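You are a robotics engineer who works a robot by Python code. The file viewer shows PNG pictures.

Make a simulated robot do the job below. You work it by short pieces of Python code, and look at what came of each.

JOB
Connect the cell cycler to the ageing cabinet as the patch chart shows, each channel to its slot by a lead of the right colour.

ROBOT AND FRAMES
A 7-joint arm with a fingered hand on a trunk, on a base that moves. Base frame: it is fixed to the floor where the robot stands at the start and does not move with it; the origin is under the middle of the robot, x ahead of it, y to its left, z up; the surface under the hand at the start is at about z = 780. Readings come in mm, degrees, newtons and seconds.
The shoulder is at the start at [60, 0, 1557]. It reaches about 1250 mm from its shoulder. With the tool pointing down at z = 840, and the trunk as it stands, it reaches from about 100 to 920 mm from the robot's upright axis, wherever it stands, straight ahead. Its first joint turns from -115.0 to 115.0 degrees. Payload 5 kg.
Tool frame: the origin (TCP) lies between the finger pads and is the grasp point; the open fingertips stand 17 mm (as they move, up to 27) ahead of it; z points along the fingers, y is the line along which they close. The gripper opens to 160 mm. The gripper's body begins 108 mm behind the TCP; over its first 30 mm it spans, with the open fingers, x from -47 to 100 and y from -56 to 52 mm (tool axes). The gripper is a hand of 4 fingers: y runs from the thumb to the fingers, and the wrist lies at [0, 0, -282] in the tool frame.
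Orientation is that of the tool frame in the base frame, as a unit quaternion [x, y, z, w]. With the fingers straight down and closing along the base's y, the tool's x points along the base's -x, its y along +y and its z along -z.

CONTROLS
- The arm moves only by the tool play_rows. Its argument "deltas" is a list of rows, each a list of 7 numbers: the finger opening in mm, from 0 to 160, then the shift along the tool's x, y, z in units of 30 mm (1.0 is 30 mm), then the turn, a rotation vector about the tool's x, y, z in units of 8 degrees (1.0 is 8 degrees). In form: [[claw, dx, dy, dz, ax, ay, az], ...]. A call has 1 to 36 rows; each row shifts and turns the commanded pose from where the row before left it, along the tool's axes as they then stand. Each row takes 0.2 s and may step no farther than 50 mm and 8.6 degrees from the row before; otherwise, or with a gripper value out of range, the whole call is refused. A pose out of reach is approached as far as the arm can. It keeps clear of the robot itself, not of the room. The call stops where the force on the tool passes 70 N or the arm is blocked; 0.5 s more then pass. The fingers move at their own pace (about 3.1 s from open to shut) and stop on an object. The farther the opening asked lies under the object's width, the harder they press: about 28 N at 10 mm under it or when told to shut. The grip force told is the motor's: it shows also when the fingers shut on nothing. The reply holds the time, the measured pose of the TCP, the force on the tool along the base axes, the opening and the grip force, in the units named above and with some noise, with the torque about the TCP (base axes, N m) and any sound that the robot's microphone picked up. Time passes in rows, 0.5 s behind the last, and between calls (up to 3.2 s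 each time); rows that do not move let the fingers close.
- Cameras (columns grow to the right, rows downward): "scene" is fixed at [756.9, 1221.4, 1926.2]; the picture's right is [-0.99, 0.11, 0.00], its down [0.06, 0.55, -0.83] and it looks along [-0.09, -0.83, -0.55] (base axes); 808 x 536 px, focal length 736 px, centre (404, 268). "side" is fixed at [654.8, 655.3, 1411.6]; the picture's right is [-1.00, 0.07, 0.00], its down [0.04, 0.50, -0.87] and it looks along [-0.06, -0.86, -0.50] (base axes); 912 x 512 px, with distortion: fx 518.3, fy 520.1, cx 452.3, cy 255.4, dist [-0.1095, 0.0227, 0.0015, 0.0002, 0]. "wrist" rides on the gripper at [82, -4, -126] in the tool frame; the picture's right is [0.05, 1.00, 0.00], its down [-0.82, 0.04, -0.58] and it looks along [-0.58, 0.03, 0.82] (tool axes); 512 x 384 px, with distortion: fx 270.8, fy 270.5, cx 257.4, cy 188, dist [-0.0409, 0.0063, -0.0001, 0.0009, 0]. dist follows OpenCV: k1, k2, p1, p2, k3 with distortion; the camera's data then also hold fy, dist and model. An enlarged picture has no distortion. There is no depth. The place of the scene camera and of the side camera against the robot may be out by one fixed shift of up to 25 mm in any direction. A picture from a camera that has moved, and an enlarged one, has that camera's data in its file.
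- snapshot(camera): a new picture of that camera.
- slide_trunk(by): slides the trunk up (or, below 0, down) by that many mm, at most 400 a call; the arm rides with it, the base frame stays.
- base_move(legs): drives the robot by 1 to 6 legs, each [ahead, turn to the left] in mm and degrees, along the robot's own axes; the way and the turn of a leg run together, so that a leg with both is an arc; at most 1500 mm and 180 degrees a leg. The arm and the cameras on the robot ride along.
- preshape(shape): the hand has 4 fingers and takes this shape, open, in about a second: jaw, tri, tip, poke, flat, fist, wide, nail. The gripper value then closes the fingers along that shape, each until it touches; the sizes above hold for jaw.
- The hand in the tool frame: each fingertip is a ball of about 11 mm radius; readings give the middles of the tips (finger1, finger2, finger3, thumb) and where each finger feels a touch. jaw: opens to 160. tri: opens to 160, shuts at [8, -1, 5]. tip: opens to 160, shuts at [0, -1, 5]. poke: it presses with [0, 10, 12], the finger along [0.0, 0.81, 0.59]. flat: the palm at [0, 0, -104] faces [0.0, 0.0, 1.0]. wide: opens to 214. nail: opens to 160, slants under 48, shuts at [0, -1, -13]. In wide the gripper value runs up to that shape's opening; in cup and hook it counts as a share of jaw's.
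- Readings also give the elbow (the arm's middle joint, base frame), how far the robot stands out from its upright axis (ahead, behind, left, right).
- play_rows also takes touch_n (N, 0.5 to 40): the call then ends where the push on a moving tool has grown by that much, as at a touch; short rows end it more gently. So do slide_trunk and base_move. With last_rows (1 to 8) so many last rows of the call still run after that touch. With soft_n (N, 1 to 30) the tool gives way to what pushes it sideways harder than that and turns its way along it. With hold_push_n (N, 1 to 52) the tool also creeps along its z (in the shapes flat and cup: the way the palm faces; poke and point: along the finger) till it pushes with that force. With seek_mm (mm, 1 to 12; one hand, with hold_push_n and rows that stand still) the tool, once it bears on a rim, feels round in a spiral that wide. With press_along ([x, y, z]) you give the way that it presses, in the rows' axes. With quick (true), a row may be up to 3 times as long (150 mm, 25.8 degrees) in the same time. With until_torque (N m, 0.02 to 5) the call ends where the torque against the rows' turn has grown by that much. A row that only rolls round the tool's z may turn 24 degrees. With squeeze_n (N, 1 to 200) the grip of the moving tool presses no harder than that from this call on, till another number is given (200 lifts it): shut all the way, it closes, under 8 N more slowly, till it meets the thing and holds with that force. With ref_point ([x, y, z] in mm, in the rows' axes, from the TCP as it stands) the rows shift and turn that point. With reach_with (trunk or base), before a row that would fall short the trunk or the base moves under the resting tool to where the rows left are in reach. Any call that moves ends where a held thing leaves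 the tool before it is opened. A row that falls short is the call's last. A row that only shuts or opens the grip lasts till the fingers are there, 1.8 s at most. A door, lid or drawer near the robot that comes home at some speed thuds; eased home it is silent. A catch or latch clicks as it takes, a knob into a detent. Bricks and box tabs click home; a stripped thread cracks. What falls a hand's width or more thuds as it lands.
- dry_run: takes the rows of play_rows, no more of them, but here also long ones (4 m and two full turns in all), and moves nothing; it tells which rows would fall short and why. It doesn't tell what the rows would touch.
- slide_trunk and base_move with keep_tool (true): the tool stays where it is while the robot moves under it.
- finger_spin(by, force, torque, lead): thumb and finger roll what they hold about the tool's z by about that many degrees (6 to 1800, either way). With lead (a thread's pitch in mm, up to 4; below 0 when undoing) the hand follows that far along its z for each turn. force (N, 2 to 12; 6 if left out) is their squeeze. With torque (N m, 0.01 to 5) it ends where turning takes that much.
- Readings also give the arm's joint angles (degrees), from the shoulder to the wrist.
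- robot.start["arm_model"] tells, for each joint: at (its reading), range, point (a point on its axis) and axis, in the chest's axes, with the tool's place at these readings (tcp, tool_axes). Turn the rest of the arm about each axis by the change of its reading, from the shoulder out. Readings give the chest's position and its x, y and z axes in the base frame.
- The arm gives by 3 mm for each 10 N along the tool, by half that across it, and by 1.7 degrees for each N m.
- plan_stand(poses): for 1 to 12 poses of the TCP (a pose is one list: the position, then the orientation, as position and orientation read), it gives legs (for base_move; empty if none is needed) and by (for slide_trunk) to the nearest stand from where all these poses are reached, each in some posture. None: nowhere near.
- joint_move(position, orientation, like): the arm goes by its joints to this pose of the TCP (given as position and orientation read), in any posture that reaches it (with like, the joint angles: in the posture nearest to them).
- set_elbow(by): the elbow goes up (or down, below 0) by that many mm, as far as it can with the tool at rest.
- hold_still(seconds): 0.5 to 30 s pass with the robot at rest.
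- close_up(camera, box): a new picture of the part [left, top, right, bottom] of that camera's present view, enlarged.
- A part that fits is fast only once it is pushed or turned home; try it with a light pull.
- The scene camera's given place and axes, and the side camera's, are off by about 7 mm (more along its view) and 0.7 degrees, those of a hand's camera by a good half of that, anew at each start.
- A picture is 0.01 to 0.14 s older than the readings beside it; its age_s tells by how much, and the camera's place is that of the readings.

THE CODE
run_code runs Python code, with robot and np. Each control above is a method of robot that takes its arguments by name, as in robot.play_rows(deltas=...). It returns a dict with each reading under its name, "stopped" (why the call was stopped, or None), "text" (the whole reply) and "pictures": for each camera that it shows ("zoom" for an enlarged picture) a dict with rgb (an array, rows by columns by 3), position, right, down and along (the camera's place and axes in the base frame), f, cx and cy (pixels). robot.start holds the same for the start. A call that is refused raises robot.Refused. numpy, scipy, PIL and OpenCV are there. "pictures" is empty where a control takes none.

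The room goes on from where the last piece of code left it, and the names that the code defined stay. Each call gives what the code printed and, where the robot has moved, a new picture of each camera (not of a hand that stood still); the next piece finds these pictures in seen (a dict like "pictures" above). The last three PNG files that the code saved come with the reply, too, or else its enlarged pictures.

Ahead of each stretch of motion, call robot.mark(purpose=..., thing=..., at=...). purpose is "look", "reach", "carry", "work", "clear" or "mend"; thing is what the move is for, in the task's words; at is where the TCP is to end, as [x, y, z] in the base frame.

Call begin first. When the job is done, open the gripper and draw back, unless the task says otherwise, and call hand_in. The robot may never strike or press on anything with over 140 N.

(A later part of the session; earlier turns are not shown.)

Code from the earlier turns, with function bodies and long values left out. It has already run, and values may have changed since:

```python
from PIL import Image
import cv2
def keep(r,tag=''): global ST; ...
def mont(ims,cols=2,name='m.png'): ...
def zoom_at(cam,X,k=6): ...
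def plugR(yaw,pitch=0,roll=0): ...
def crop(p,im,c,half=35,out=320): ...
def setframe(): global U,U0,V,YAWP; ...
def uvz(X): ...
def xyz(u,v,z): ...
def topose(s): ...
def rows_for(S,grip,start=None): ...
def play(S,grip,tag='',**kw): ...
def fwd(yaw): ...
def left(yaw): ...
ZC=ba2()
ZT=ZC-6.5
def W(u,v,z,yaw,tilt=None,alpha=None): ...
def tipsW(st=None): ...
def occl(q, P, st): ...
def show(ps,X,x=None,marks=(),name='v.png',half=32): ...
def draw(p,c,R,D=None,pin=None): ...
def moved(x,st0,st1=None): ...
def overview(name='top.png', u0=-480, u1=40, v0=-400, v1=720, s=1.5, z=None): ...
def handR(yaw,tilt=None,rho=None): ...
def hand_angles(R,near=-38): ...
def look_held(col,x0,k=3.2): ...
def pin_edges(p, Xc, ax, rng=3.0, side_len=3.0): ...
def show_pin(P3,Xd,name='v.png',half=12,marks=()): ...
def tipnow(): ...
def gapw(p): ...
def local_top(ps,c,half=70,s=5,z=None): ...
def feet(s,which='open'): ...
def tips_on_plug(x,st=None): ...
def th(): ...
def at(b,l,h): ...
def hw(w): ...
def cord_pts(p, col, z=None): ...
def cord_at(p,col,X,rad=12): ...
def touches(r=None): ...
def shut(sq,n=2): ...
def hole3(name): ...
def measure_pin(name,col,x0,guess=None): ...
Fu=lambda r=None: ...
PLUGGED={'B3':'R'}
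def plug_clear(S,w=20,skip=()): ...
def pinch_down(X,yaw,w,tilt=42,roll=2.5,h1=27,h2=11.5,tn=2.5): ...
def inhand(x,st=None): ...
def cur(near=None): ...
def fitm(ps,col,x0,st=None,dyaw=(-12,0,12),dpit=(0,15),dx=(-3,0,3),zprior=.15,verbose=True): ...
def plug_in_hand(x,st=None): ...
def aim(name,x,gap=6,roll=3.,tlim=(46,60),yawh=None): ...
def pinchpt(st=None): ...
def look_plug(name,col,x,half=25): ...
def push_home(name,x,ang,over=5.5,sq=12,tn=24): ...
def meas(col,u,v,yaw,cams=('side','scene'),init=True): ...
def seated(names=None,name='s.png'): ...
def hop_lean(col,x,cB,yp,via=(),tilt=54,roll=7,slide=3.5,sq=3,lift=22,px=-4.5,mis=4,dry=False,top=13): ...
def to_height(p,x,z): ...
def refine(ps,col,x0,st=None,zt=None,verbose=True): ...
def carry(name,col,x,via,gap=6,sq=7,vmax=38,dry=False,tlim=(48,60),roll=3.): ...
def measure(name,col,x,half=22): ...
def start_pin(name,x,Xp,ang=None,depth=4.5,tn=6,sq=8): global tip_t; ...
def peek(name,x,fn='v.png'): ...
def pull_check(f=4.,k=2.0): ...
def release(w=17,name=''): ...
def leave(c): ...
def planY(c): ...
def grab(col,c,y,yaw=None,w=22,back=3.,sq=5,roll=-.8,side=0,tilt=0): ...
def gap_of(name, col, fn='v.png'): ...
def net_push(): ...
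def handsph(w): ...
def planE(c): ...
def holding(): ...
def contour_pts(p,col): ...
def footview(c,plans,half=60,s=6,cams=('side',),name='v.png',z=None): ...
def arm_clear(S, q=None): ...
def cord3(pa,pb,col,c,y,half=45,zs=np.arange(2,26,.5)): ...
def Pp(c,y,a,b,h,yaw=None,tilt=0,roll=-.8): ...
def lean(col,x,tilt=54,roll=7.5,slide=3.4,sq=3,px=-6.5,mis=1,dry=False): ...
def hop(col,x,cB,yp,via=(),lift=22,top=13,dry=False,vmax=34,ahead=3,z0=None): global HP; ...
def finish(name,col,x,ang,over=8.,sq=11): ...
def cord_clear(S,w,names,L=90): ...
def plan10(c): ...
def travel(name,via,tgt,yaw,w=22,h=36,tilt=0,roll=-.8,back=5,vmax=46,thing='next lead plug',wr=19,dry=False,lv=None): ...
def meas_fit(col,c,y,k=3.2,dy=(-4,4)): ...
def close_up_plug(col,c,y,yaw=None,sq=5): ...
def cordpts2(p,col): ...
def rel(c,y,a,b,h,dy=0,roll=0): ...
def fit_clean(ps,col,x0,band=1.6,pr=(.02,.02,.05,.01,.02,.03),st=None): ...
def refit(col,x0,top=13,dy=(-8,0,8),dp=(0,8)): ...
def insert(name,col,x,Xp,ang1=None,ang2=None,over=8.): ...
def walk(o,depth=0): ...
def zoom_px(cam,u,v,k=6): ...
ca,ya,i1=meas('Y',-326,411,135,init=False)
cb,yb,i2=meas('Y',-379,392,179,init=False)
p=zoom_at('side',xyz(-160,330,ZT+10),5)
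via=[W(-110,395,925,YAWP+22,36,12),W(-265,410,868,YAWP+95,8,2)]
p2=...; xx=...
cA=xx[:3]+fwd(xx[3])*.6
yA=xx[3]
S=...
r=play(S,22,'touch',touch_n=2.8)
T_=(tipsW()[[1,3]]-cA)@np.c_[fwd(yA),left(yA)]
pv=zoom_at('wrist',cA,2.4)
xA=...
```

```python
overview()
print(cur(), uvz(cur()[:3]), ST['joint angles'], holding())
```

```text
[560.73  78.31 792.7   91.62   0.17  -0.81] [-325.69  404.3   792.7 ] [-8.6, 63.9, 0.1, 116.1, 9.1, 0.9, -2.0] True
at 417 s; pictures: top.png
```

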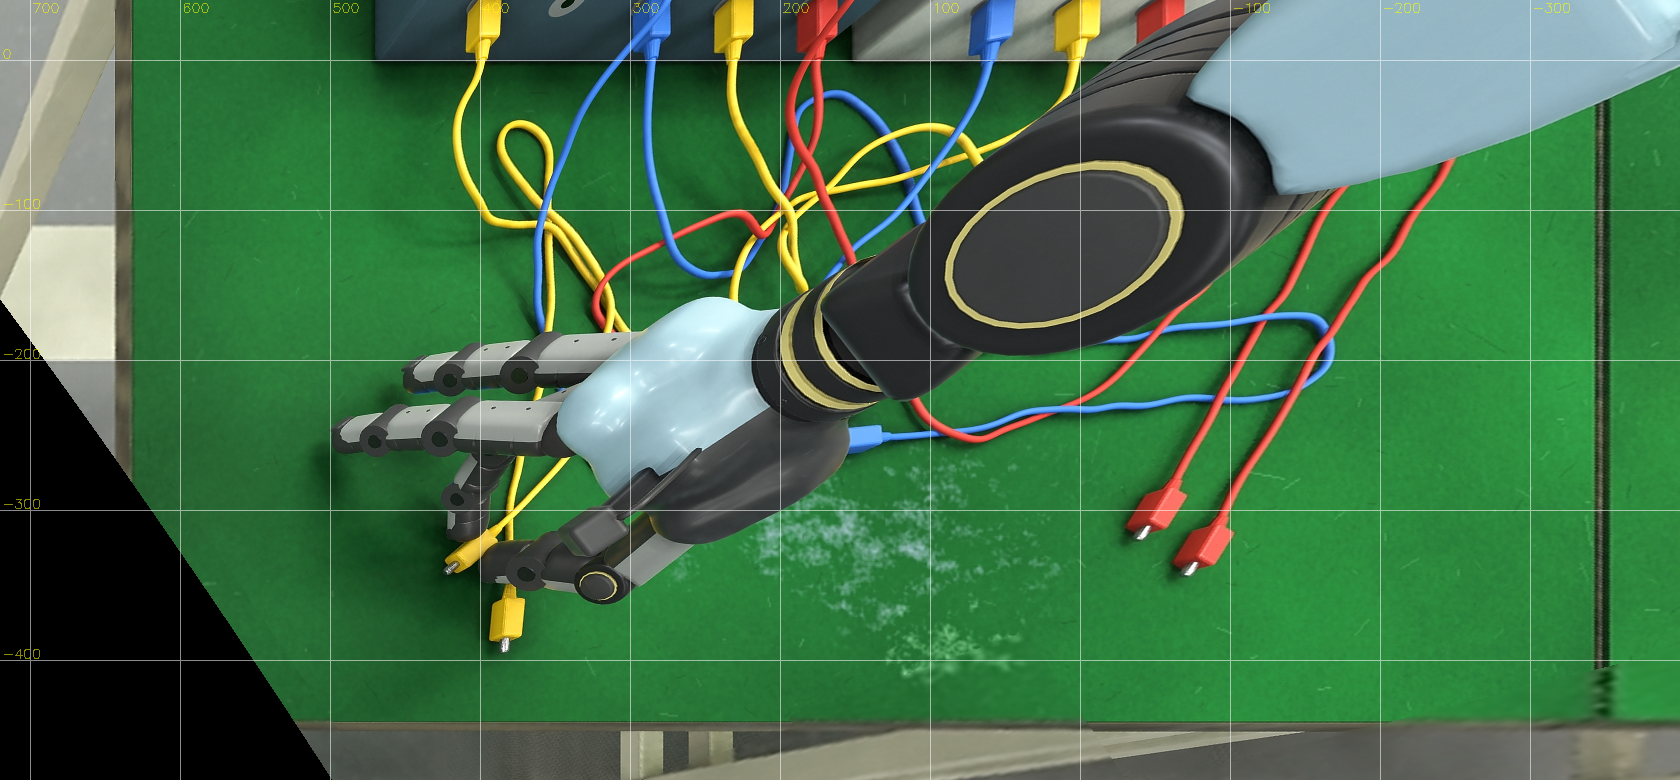

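```python
cY2b,yY2b,ims=meas('Y',-374,386,176,init=False)
ps=[zoom_at('side',xyz(-335,392,ZC),5),zoom_at('scene',xyz(-335,392,ZC),6),zoom_at('wrist',xyz(-335,392,ZC),2)]
show(ps,xyz(-335,392,ZC),None,half=65,name='v.png')
mont(ims,2,'m.png')
```

```text
plug [510.12  91.87 787.08] 136.9 res 0.11 uvz [-374.05  384.14  787.08]
   rel yaw 174.6
at 417 s; pictures: v.png, m.png
```

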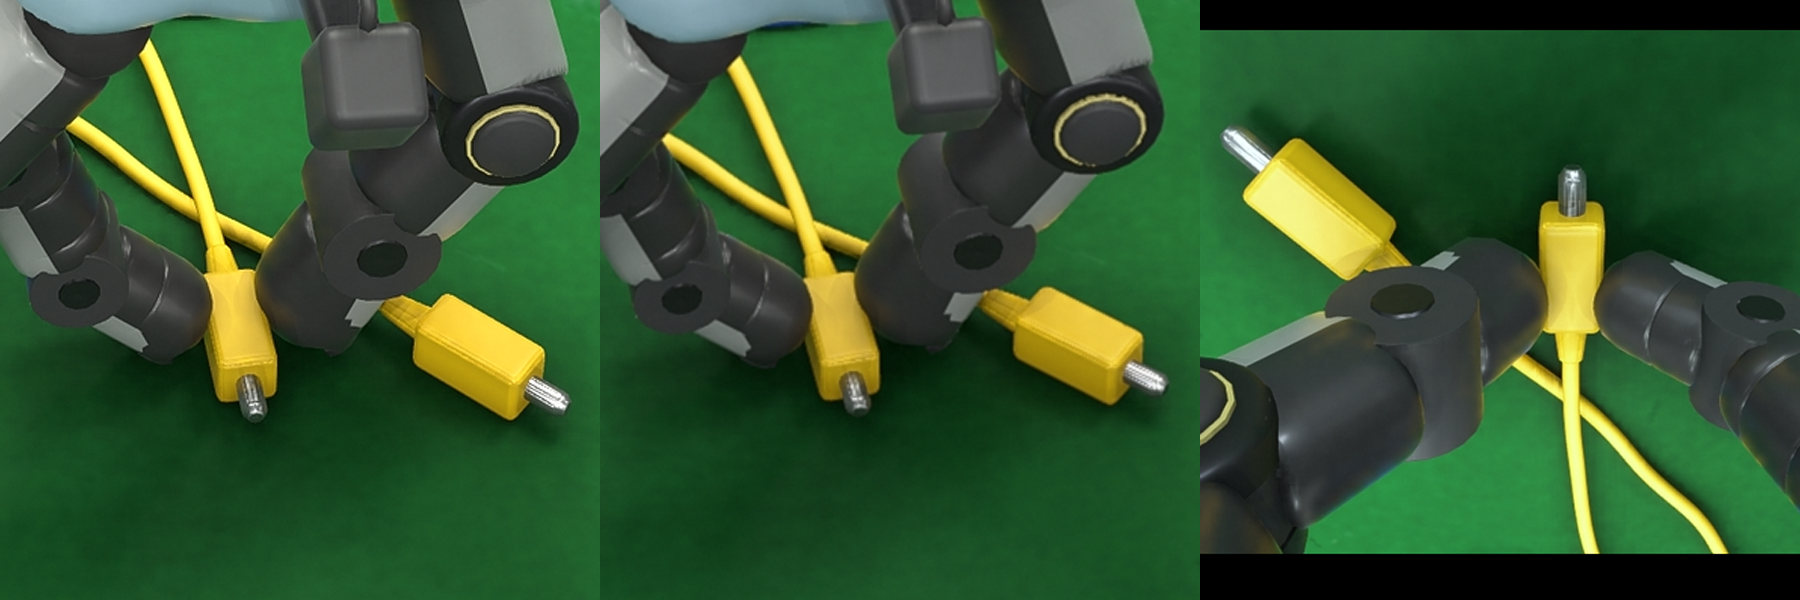

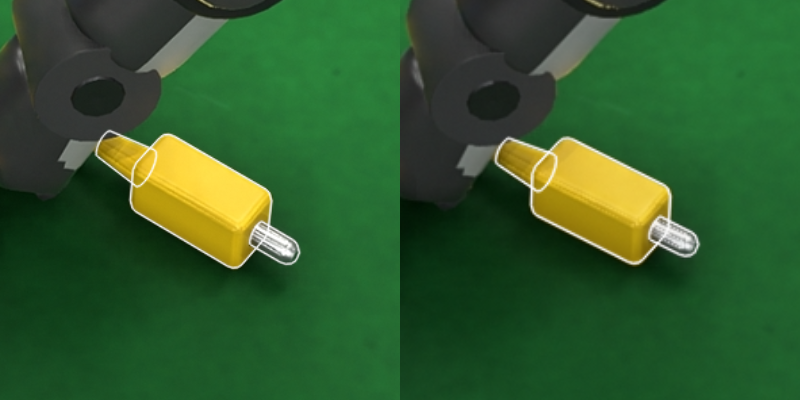

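```python
xA[4:]=0
S=hop('Y',xA,cY2b,YAWP+153,ahead=3.5,dry=True)
x=hop('Y',xA,cY2b,YAWP+153,ahead=3.5)
print(x, cur(x[3]) if x is not None else None)
```

```text
rows 6 clear [216.04 277.56  10.53] plugged 181.0
every row is in reach
fingertips at the last pose, as now bent (base frame): [[597.0, 160.0, 813.0], [526.0, 96.0, 806.0], [624.0, 107.0, 814.0], [496.0, 83.0, 808.0]]
rows 6 clear [216.04 277.56  10.53] plugged 181.0
t 418.3 stopped: None | pinch [511.08  88.51 806.7  113.92   0.19  -0.12] uvz [-371.24  382.08  806.7 ] | F [0.8, -0.6, 0.9] T [0.01, 0.02, 0.03] | w 9.0 5.0 | q [-11.3, 62.1, -0.1, 123.4, -0.9, -5.4, -11.8]
    fingertips: [[30.1, 100.9, 2.0], [0.4, 15.6, 6.4], [-30.1, 100.9, 1.8], [0.2, -15.7, 4.3]]
    touch: [-, [-0.6, 7.9, 6.3], -, [-0.3, -5.1, 5.3]]
    joints allow a turn about the tool's z of: [290.0, -260.0]
   tip heights [29.2  24.89 29.2  27.05]
refined [-375.05  383.12  800.28] above flat 13.2 yaw,pitch,roll [154.4 -46.3 -27.5] pin score 0.97
finger, thumb in plug frame [ -6.69 -14.69  -7.07] [-7.32 11.9   9.56] mid [-7.01 -1.39  1.24]
off the support (along, left) [-3.1  1.9] z err 0.7
[508.71  91.66 800.28 116.78 -46.27 -27.48] [511.08  88.51 806.7  113.92   0.19  -0.12]
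at 418 s; pictures: scene, wrist, side, v.png
```

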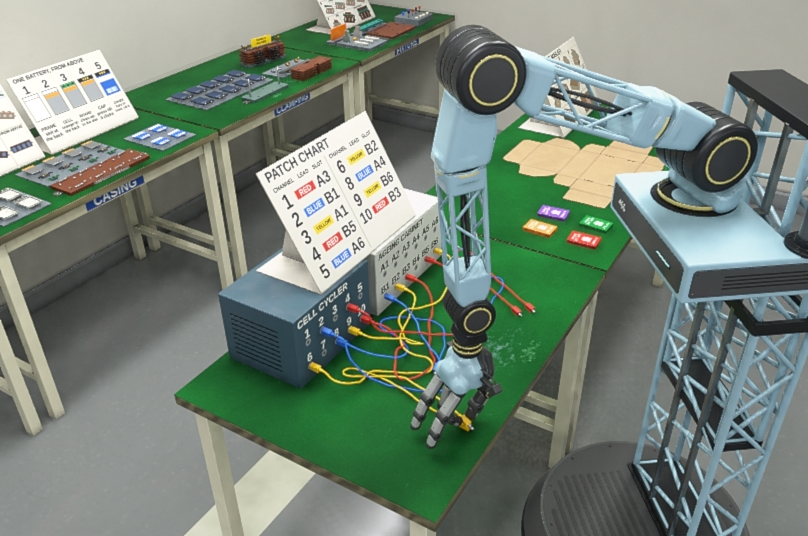

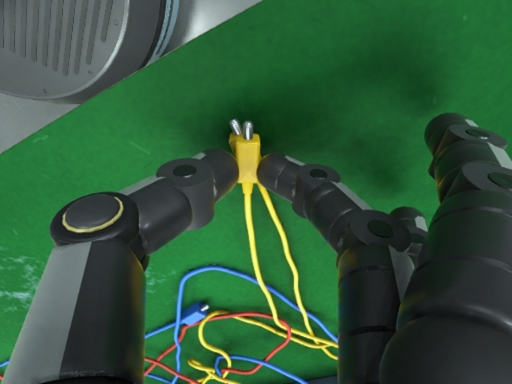

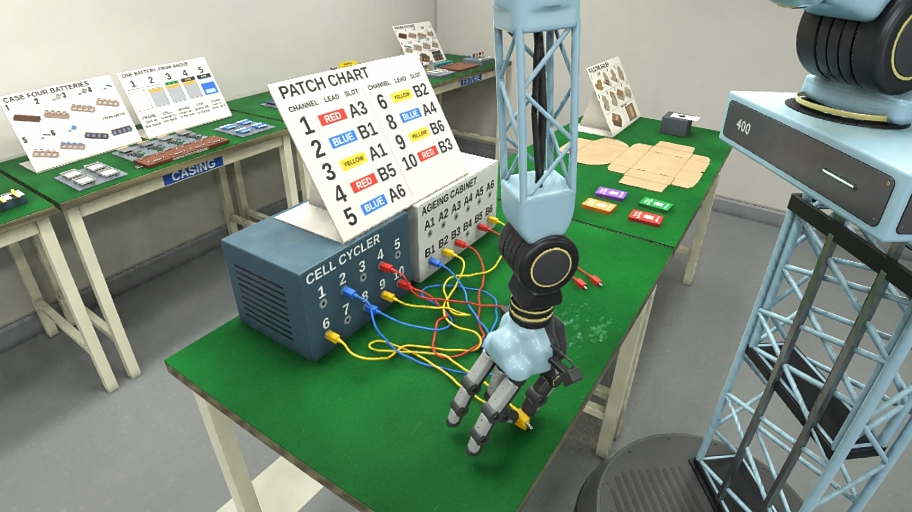

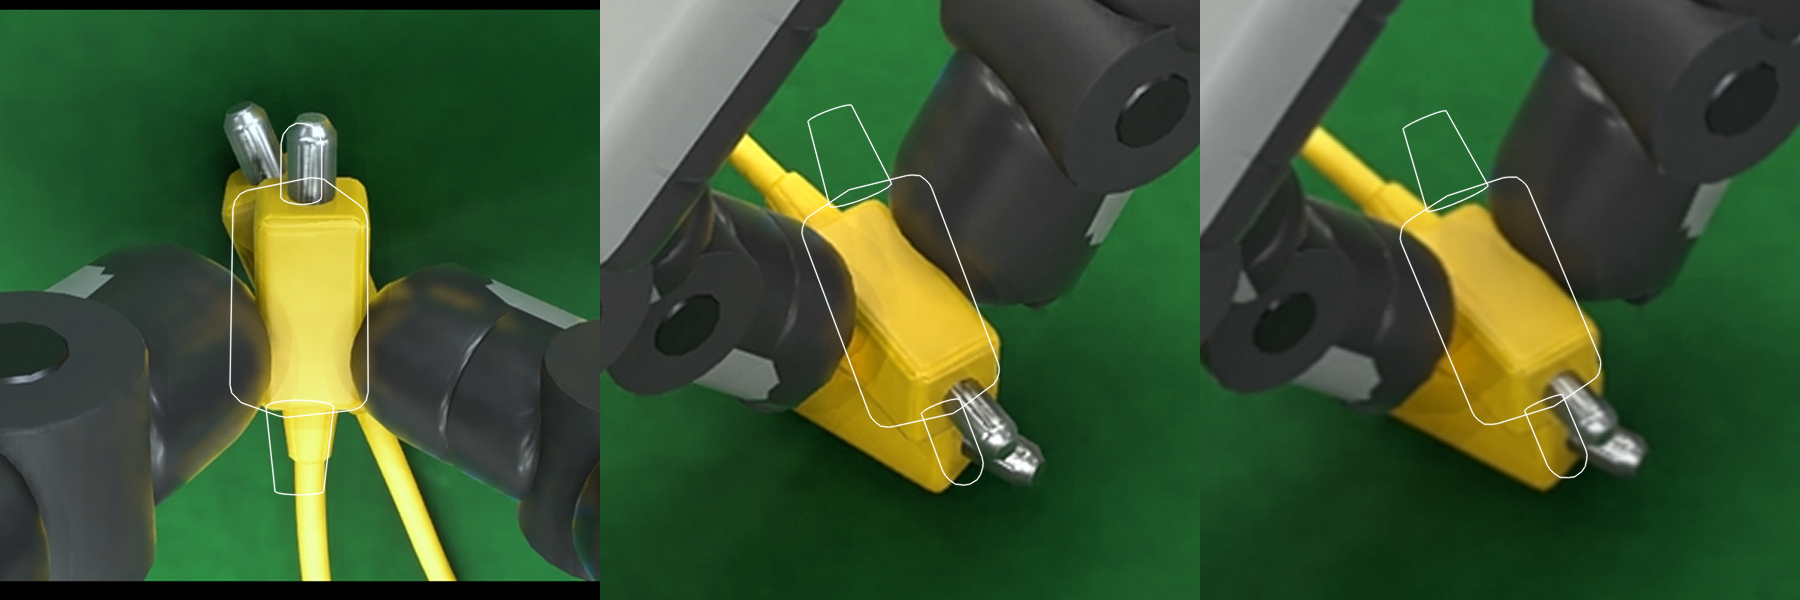

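```python
yy=cur(115)[3]+1.5
P=pinchpt();x=np.r_[(P+fwd(yy)*4.9)[:2],ZC+13.6,yy,0,0]
ps=[zoom_at('wrist',x[:3],3.2),zoom_at('side',x[:3]),zoom_at('scene',x[:3])]
show(ps,x[:3],x,half=36);tips_on_plug(x)
print(uvz(x[:3]),HP,(x[:3]-HP['T'])@np.c_[fwd(yy),left(yy)])
```

```text
finger, thumb in plug frame [ -5.21 -15.65   4.79] [-4.59 15.65  6.95] mid [-4.9   0.    5.87]
[-375.9   384.4   800.68] {'T': array([509.07,  95.24, 800.08]), 'z': np.float64(806.0005408270413), 'yp': np.float64(115.38127214171175), 'top': 13} [-1.74  1.11]
at 418 s; pictures: v.png
```

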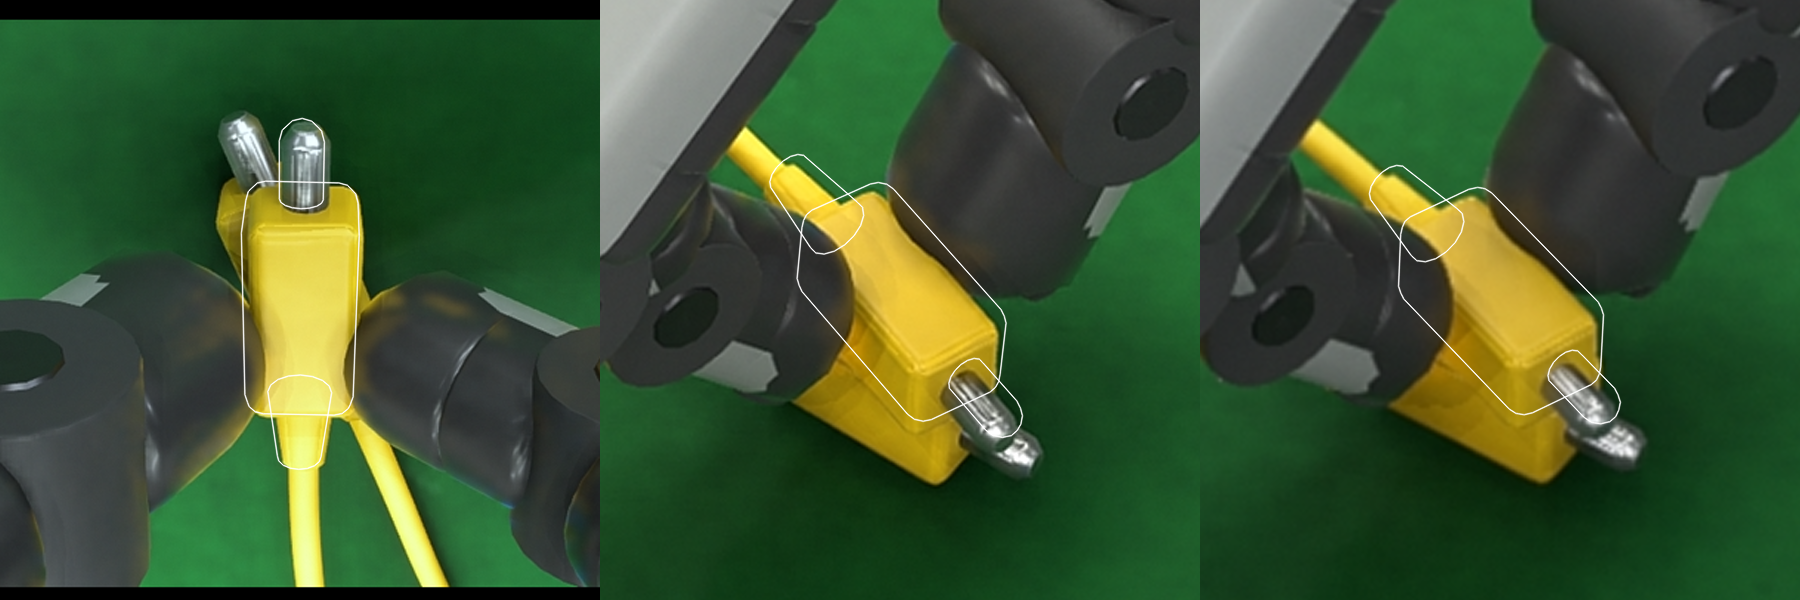

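```python
x[:3]+=-left(yy)*.5;x[2]=ZC+13.1
xH=x.copy()
x=lean('Y',xH,px=-6.5,mis=1.5,roll=7.5,slide=3.4)
print(x,cur(x[3]))
```

```text
clear [128.31 140.29   1.7 ] plugged 114.0
t 420.6 stopped: None | pinch [511.77  89.69 802.84 114.11  53.6    7.7 ] uvz [-371.42  383.43  802.84] | F [0.0, -0.3, 0.8] T [0.0, 0.01, 0.01] | w 8.7 3.1 | q [48.3, 88.8, 37.5, 102.8, -9.1, 37.0, -48.9]
    fingertips: [[30.1, 110.0, -3.7], [0.2, 14.3, 5.6], [-30.5, 109.3, -5.2], [0.7, -15.1, 4.4]]
    touch: [-, [-0.2, 7.6, 5.3], -, [0.6, -7.3, 5.5]]
    joints allow a turn about the tool's z of: [280.0, -130.0]
   tip heights [66.24 24.1  18.69 21.27]
holding True
refined [-374.25  384.52  800.28] above flat 13.2 yaw,pitch,roll [154.1 -12.4  -6.3] pin score 0.65
finger, thumb in plug frame [ -4.06 -14.75   2.02] [-2.9  14.65  2.58] mid [-3.48 -0.05  2.3 ]
mismatch 2.4
[510.19  92.29 800.28 116.53 -12.44  -6.26] [511.77  89.69 802.84 114.11  53.6    7.7 ]
at 421 s; pictures: scene, wrist, side, v.png
```

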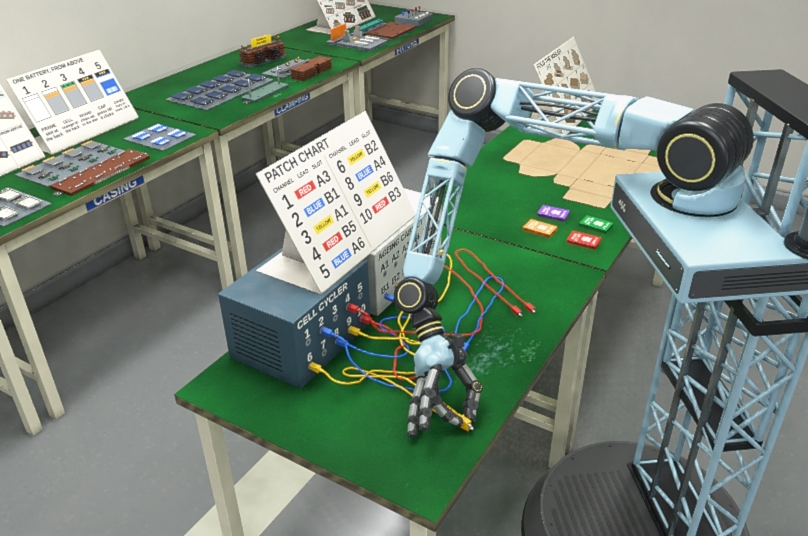

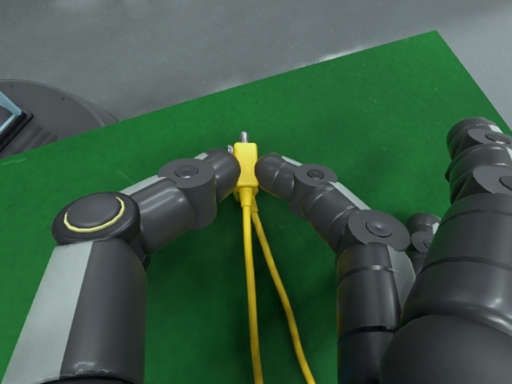

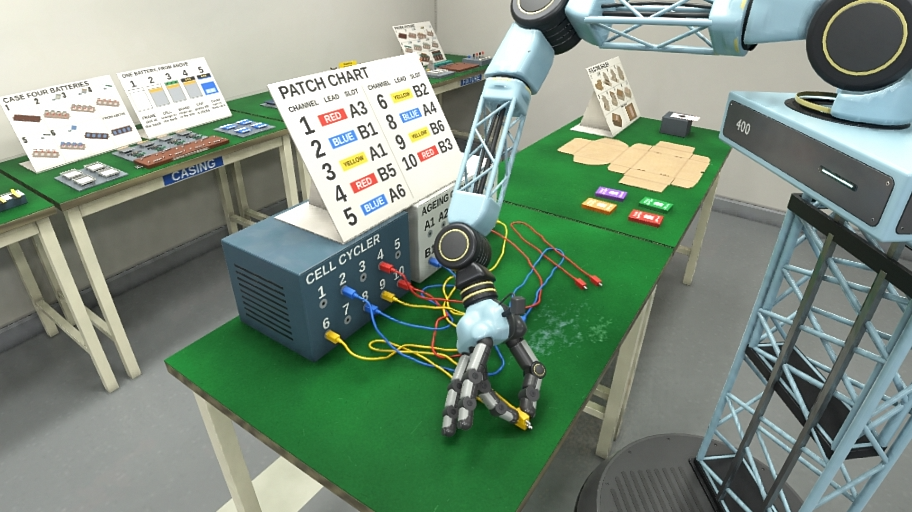

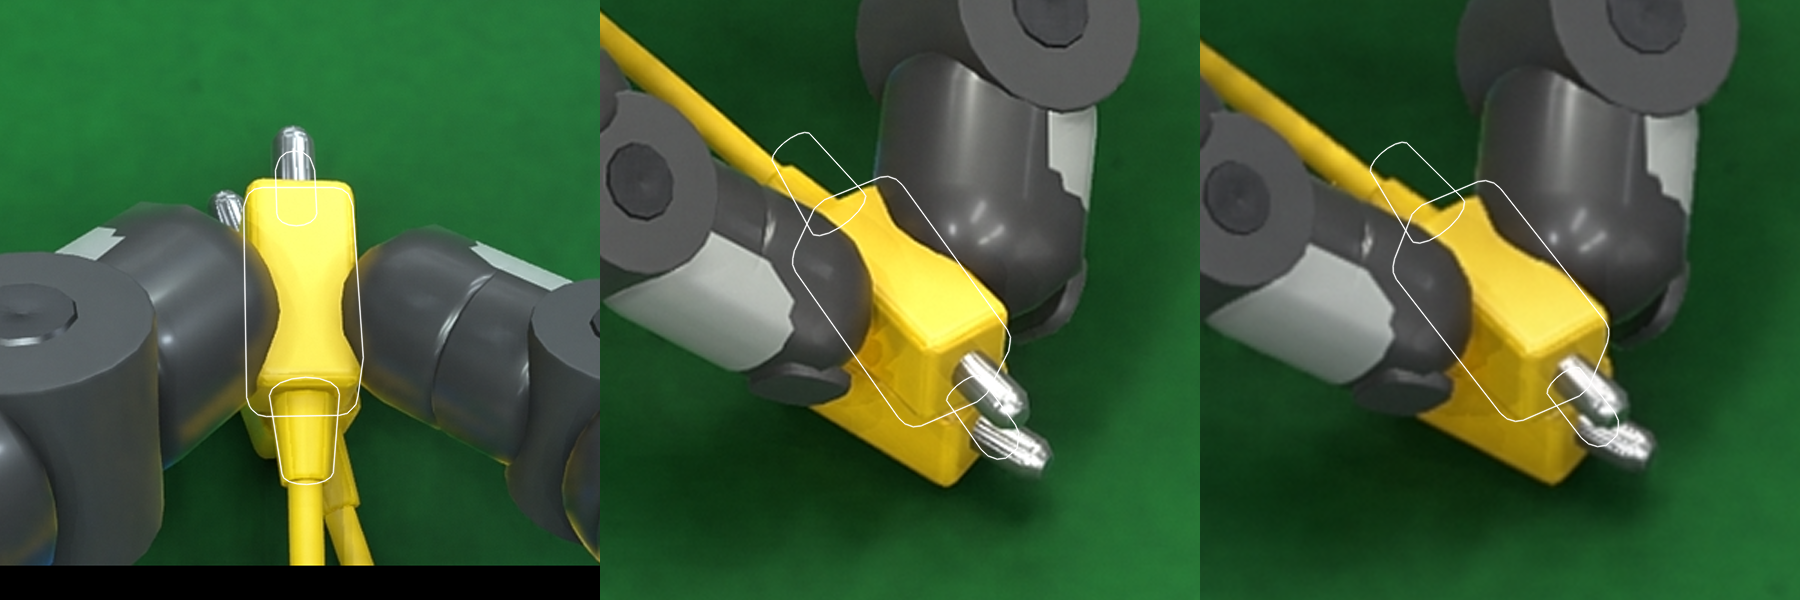

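```python
x=np.r_[xyz(-375.7,384.8,ZC+13.3),115.8,2.5,-2]
ps=[zoom_at('wrist',x[:3],3.2),zoom_at('side',x[:3]),zoom_at('scene',x[:3])]
show(ps,x[:3],x,half=36);tips_on_plug(x)
via=[W(-335,376,852,YAWP+128,54,7),W(-235,347,905,YAWP+62,54,6),W(-125,326,912,YAWP+10,54,4)]
S=carry('3','Y',x,via,gap=6.5,roll=2.5,dry=True)
print(cord_clear(S,10,['2','4','8','9','10']))
print(arm_clear(S)[::3].round())
```

```text
finger, thumb in plug frame [ -4.23 -15.02   3.97] [-4.16 14.35  2.15] mid [-4.19 -0.34  3.06]
aim: tilt 51.0 hand yaw -2.8 plug yaw -1.5 pitch 0.0 pinch [-33.5 323.7 893. ]
25 [15.34 48.17 21.29] plugged 14.0
[ 96. 111. 121. 126. 127. 114.  97.  85.  78.  77.  74.  63.  55.  51.  51.  54.  59.  63.  66.  67.  52.  37.  23.  13.  10.]
[[ 45. 107.  34.  81. -12.  41. -56.]
 [ 55. 106.  35.  91.  -7.  28. -53.]
 [ 68. 108.  38. 100.  -2.  13. -51.]
 [ 81. 113.  41. 108.  -1.  -5. -49.]
 [ 93. 123.  43. 114.  -4. -23. -47.]
 [104. 136.  43. 116. -13. -40. -43.]
 [110. 149.  45. 114. -23. -56. -36.]
 [ 93. 155.  62. 106. -28. -72. -23.]
 [ 76. 154.  80.  96. -23. -73. -19.]]
at 421 s; pictures: scene, wrist, side, v.png
```

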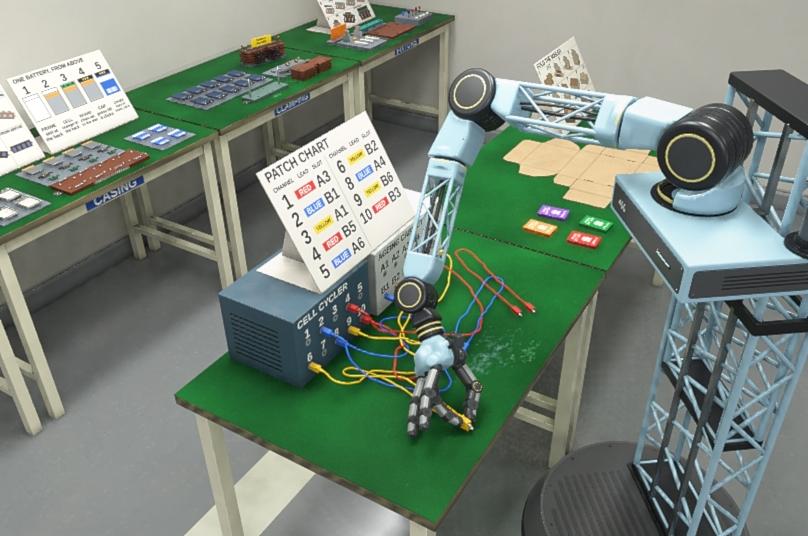

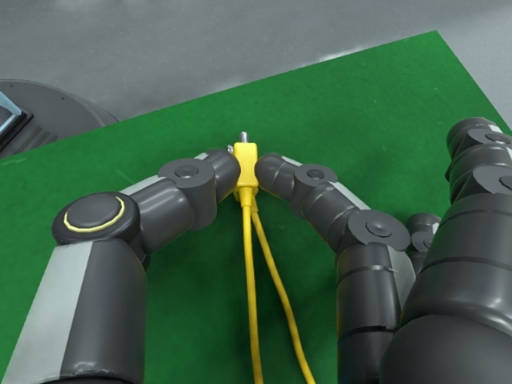

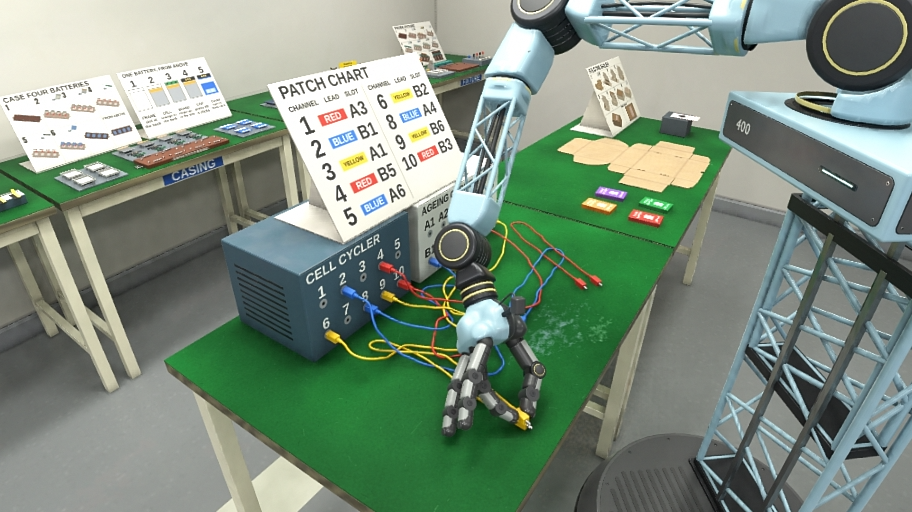

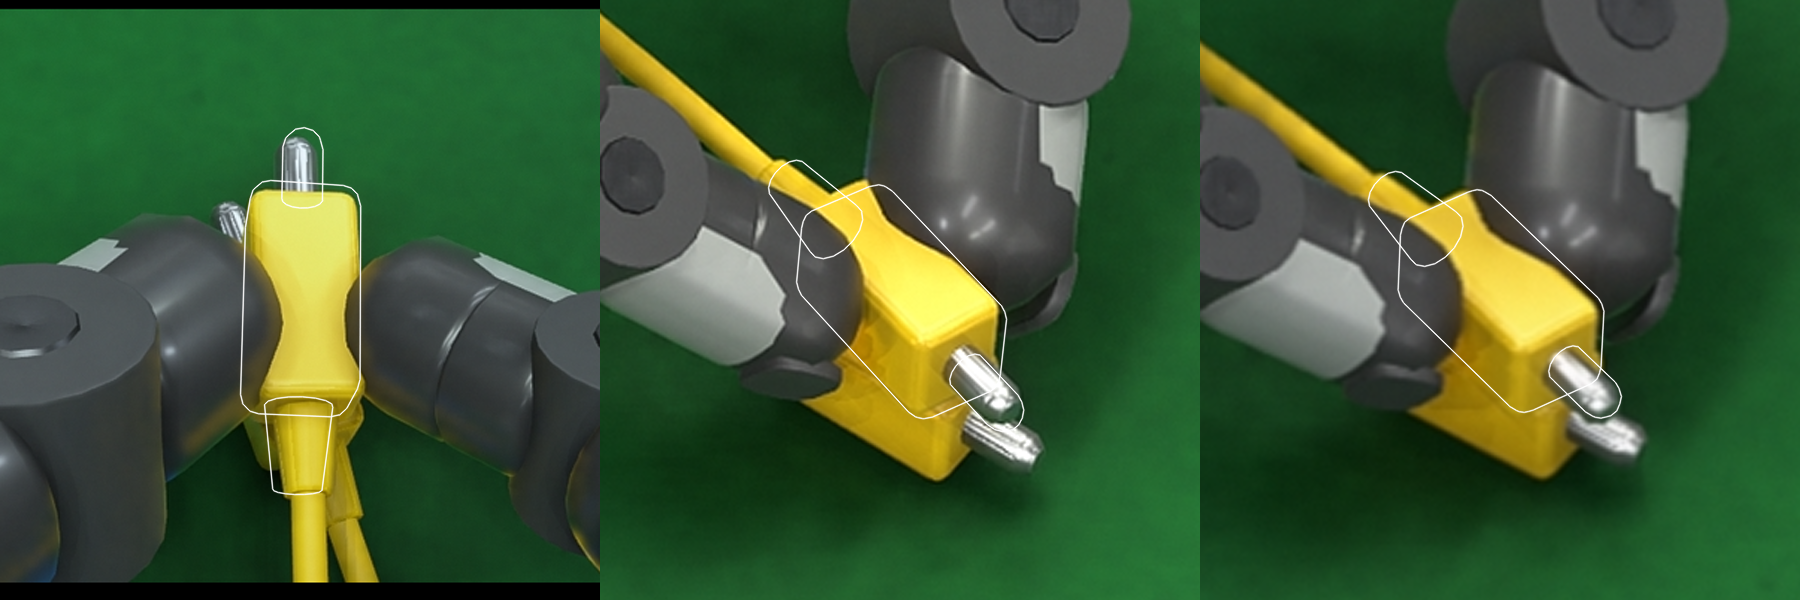

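```python
x[:3]-=fwd(x[3])*1.0;x[3]+=1.2
x,Xp=carry('3','Y',x,via,gap=6.5,roll=2.5)
```

```text
aim: tilt 51.0 hand yaw -3.5 plug yaw -1.0 pitch 0.2 pinch [-32.5 323.6 892.9]
25 [15.72 48.48 21.34] plugged 13.0
t 427.1 stopped: None | pinch [ 742.82 -166.08  890.91  -41.24   50.76    2.87] uvz [-32.28 321.87 890.91] | F [-0.2, 0.0, 0.0] T [0.04, -0.01, 0.03] | w 8.3 6.4 | q [57.7, 104.1, 64.6, 114.2, 17.8, -92.2, 19.4]
    fingertips: [[30.1, 95.5, 4.0], [0.6, 12.3, 5.6], [-30.1, 94.8, 4.0], [-0.1, -13.6, 3.0]]
    touch: [-, [-0.3, 7.6, 5.5], -, [0.3, -5.8, 4.4]]
    joints allow a turn about the tool's z of: [0.0, -360.0]
holding True F uvz [-0.16 -0.12  0.  ]
pin centre - hole [-7.69 -1.66  0.01] yaw,pitch [0.6 3.8] dt -0.4 each [ 0.  -0.4] [11. 53.] [30, 56] view off [-0.7  0.1 -0.4]
finger, thumb in plug frame [ -4.59 -12.4    3.17] [-5.13 13.62  2.51] mid [-4.86  0.61  2.84]
at 427 s; pictures: scene, wrist, side, v.png
```

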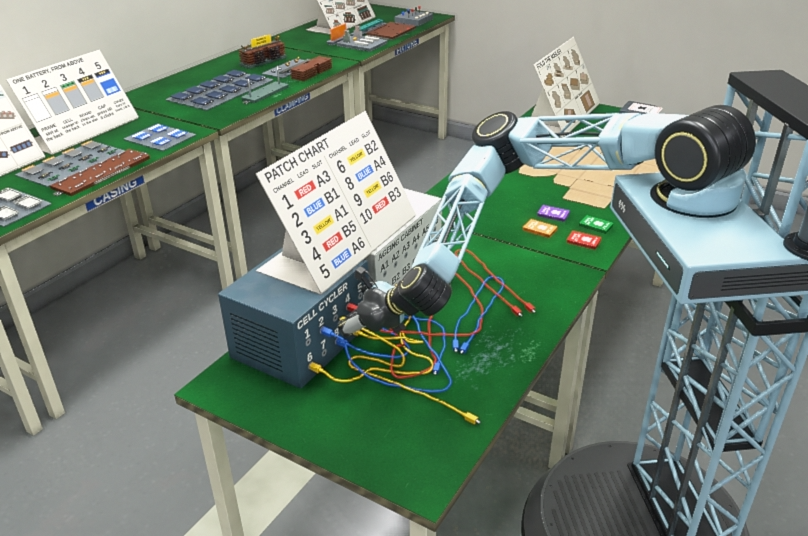

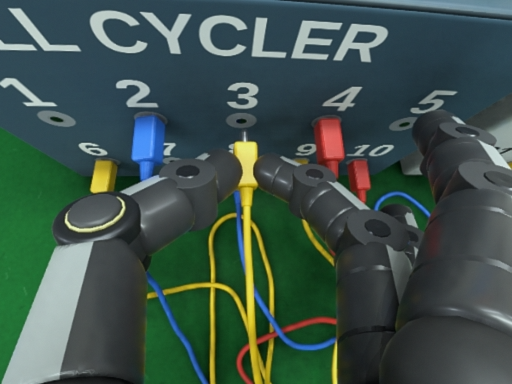

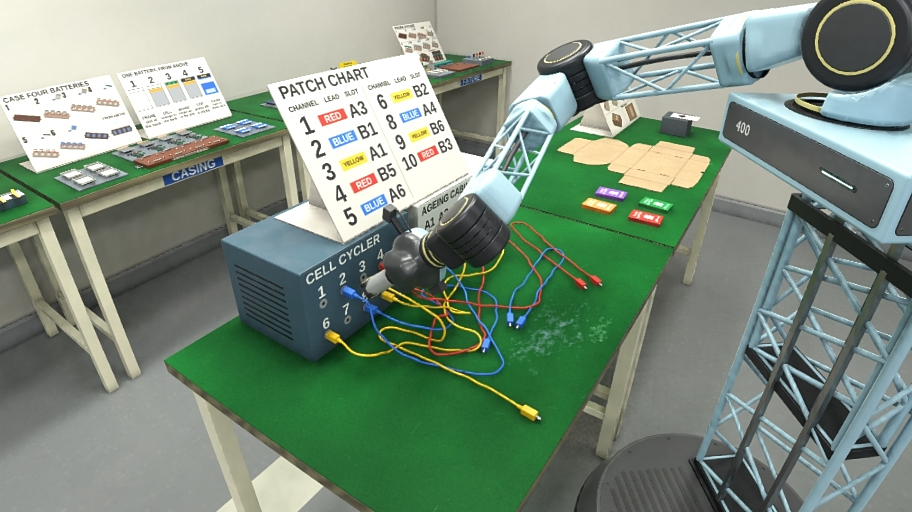

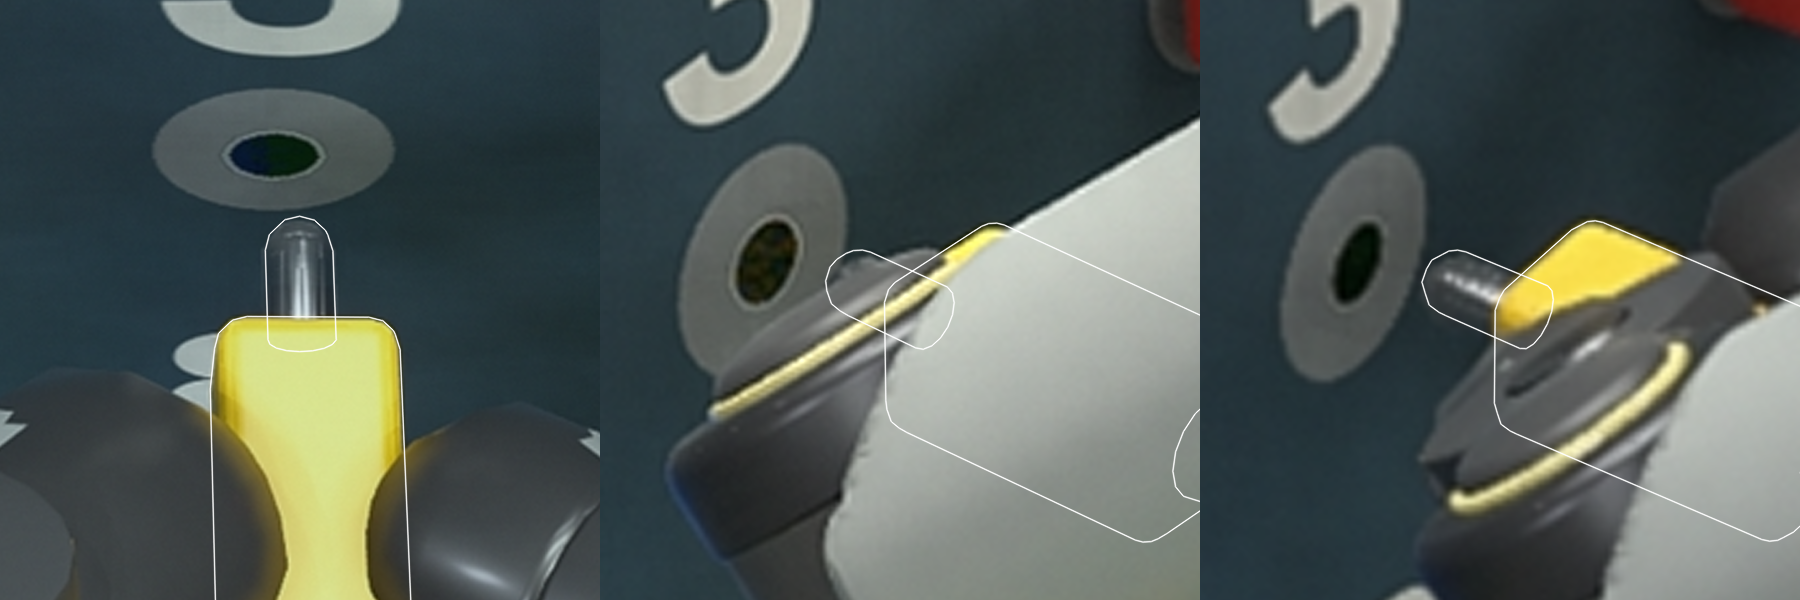

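```python
c=cur();s=c.copy();s[:3]+=U*20;s[3:]=[YAWP-5.5,48.5,2.5]
print(robot.dry_run(deltas=rows_for(np.array([c+(s-c)*t for t in (.3,.6,1)]),0))['text'][:200])
x,ok=insert('3','Y',x,Xp,[YAWP-4.5,48.5,2.5],[YAWP-5.5,48.5,2.5]);print(ok,PLUGGED)
```

```text
every row is in reach
fingertips at the last pose, as now bent (base frame): [[709.0, -260.0, 919.0], [750.0, -188.0, 893.0], [679.0, -234.0, 874.0], [768.0, -167.0, 893.0]]
t 428.0 stopped: None | pinch [ 747.01 -167.01  892.56  -42.06   48.6     2.07] uvz [-28.39 323.7  892.56] | F [0.6, -0.5, -0.3] T [0.01, 0.01, -0.01] | w 8.3 7.0 | q [57.9, 104.2, 66.2, 113.4, 20.5, -91.3, 18.7]
    fingertips: [[30.1, 95.5, 4.0], [0.6, 12.3, 5.6], [-30.1, 94.8, 4.0], [-0.1, -13.6, 3.0]]
    touch: [-, [0.0, 6.8, 4.9], -, [0.2, -6.6, 4.0]]
    joints allow a turn about the tool's z of: [0.0, -360.0]
tip-hole [-1.24 -0.23  0.84]
t 429.4 stopped: None | pinch [ 751.08 -168.93  892.75  -42.06   48.44    2.79] uvz [-24.   324.65 892.75] | F [-1.5, 1.3, 0.0] T [0.01, 0.03, -0.02] | w 7.1 7.9 | q [57.6, 103.9, 66.3, 112.7, 21.1, -91.2, 18.2]
    fingertips: [[30.4, 95.3, 5.1], [-0.1, 13.7, 5.5], [-30.1, 94.3, 4.1], [-0.1, -13.6, 3.0]]
    touch: [-, [-0.8, 6.8, 5.5], -, [0.1, -6.1, 3.6]]
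    joints allow a turn about the tool's z of: [0.0, -360.0]
F uvz [-1.98  0.11  0.  ] tip-hole (rigid) [3.15 0.71 0.93] spare u -0.3
side [ 0.   -0.13  0.33] go 13.5
t 430.8 stopped: None | pinch [ 757.61 -172.21  893.26  -43.85   48.56    2.5 ] uvz [-16.83 326.04 893.26] | F [-11.7, 11.0, 1.6] T [-0.09, -0.09, -0.6] | w 7.2 11.0 | q [56.9, 104.2, 67.0, 111.1, 21.7, -91.6, 18.9]
    fingertips: [[30.8, 96.5, 3.5], [-0.1, 13.6, 5.4], [-30.1, 94.3, 4.1], [0.4, -13.1, 3.2]]
    touch: [[36.3, 96.6, 11.9], [-1.0, 6.2, 5.0], -, [-0.4, -5.8, 3.3]]
    joints allow a turn about the tool's z of: [0.0, -360.0]
    heard: snap
F uvz [-15.98   1.57   1.6 ]
net 10.0
t 431.4 stopped: None | pinch [ 758.58 -172.81  894.14  -44.36   48.29    2.25] uvz [-15.69 326.16 894.14] | F [-16.7, 14.0, -2.4] T [0.08, -0.14, -0.74] | w 7.2 10.7 | q [56.8, 104.2, 67.3, 110.9, 22.1, -91.7, 19.1]
    fingertips: [[30.8, 96.5, 3.5], [-0.1, 13.6, 5.4], [-30.1, 94.3, 4.1], [-0.3, -12.3, 2.6]]
    touch: [[35.6, 98.5, 10.1], [0.3, 8.4, 4.8], -, [1.5, -7.0, 6.5]]
    joints allow a turn about the tool's z of: [0.0, -360.0]
F uvz [-21.77   0.9   -2.4 ] net 14.3
t 432.1 stopped: None | pinch [ 756.12 -174.4   892.67  -43.73   48.67    2.4 ] uvz [-16.66 323.4  892.67] | F [3.1, -0.7, -0.8] T [-0.08, -0.07, -0.15] | w 6.1 11.0 | q [57.0, 104.0, 66.7, 111.7, 21.4, -91.7, 19.2]
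    fingertips: [[30.2, 94.9, 5.3], [-0.6, 13.5, 5.6], [-30.1, 94.3, 4.1], [-0.4, -12.7, 5.1]]
    touch: [[36.3, 94.9, 10.7], [0.1, 6.8, 4.9], -, [0.1, -5.8, 5.6]]
    joints allow a turn about the tool's z of: [0.0, -360.0]
pull 14.5 F uvz [ 2.88  1.34 -0.8 ] hand moved [-1.  -2.8 -1.5] k 1.7
True {'B3': 'R', '10': 'R', 'B2': 'Y', '6': 'Y', 'B6': 'Y', '9': 'Y', '8': 'B', 'B1': 'B', 'B5': 'R', '4': 'R', '2': 'B', '3': 'Y'}
at 432 s; pictures: scene, wrist, side, m.png, v.png
```

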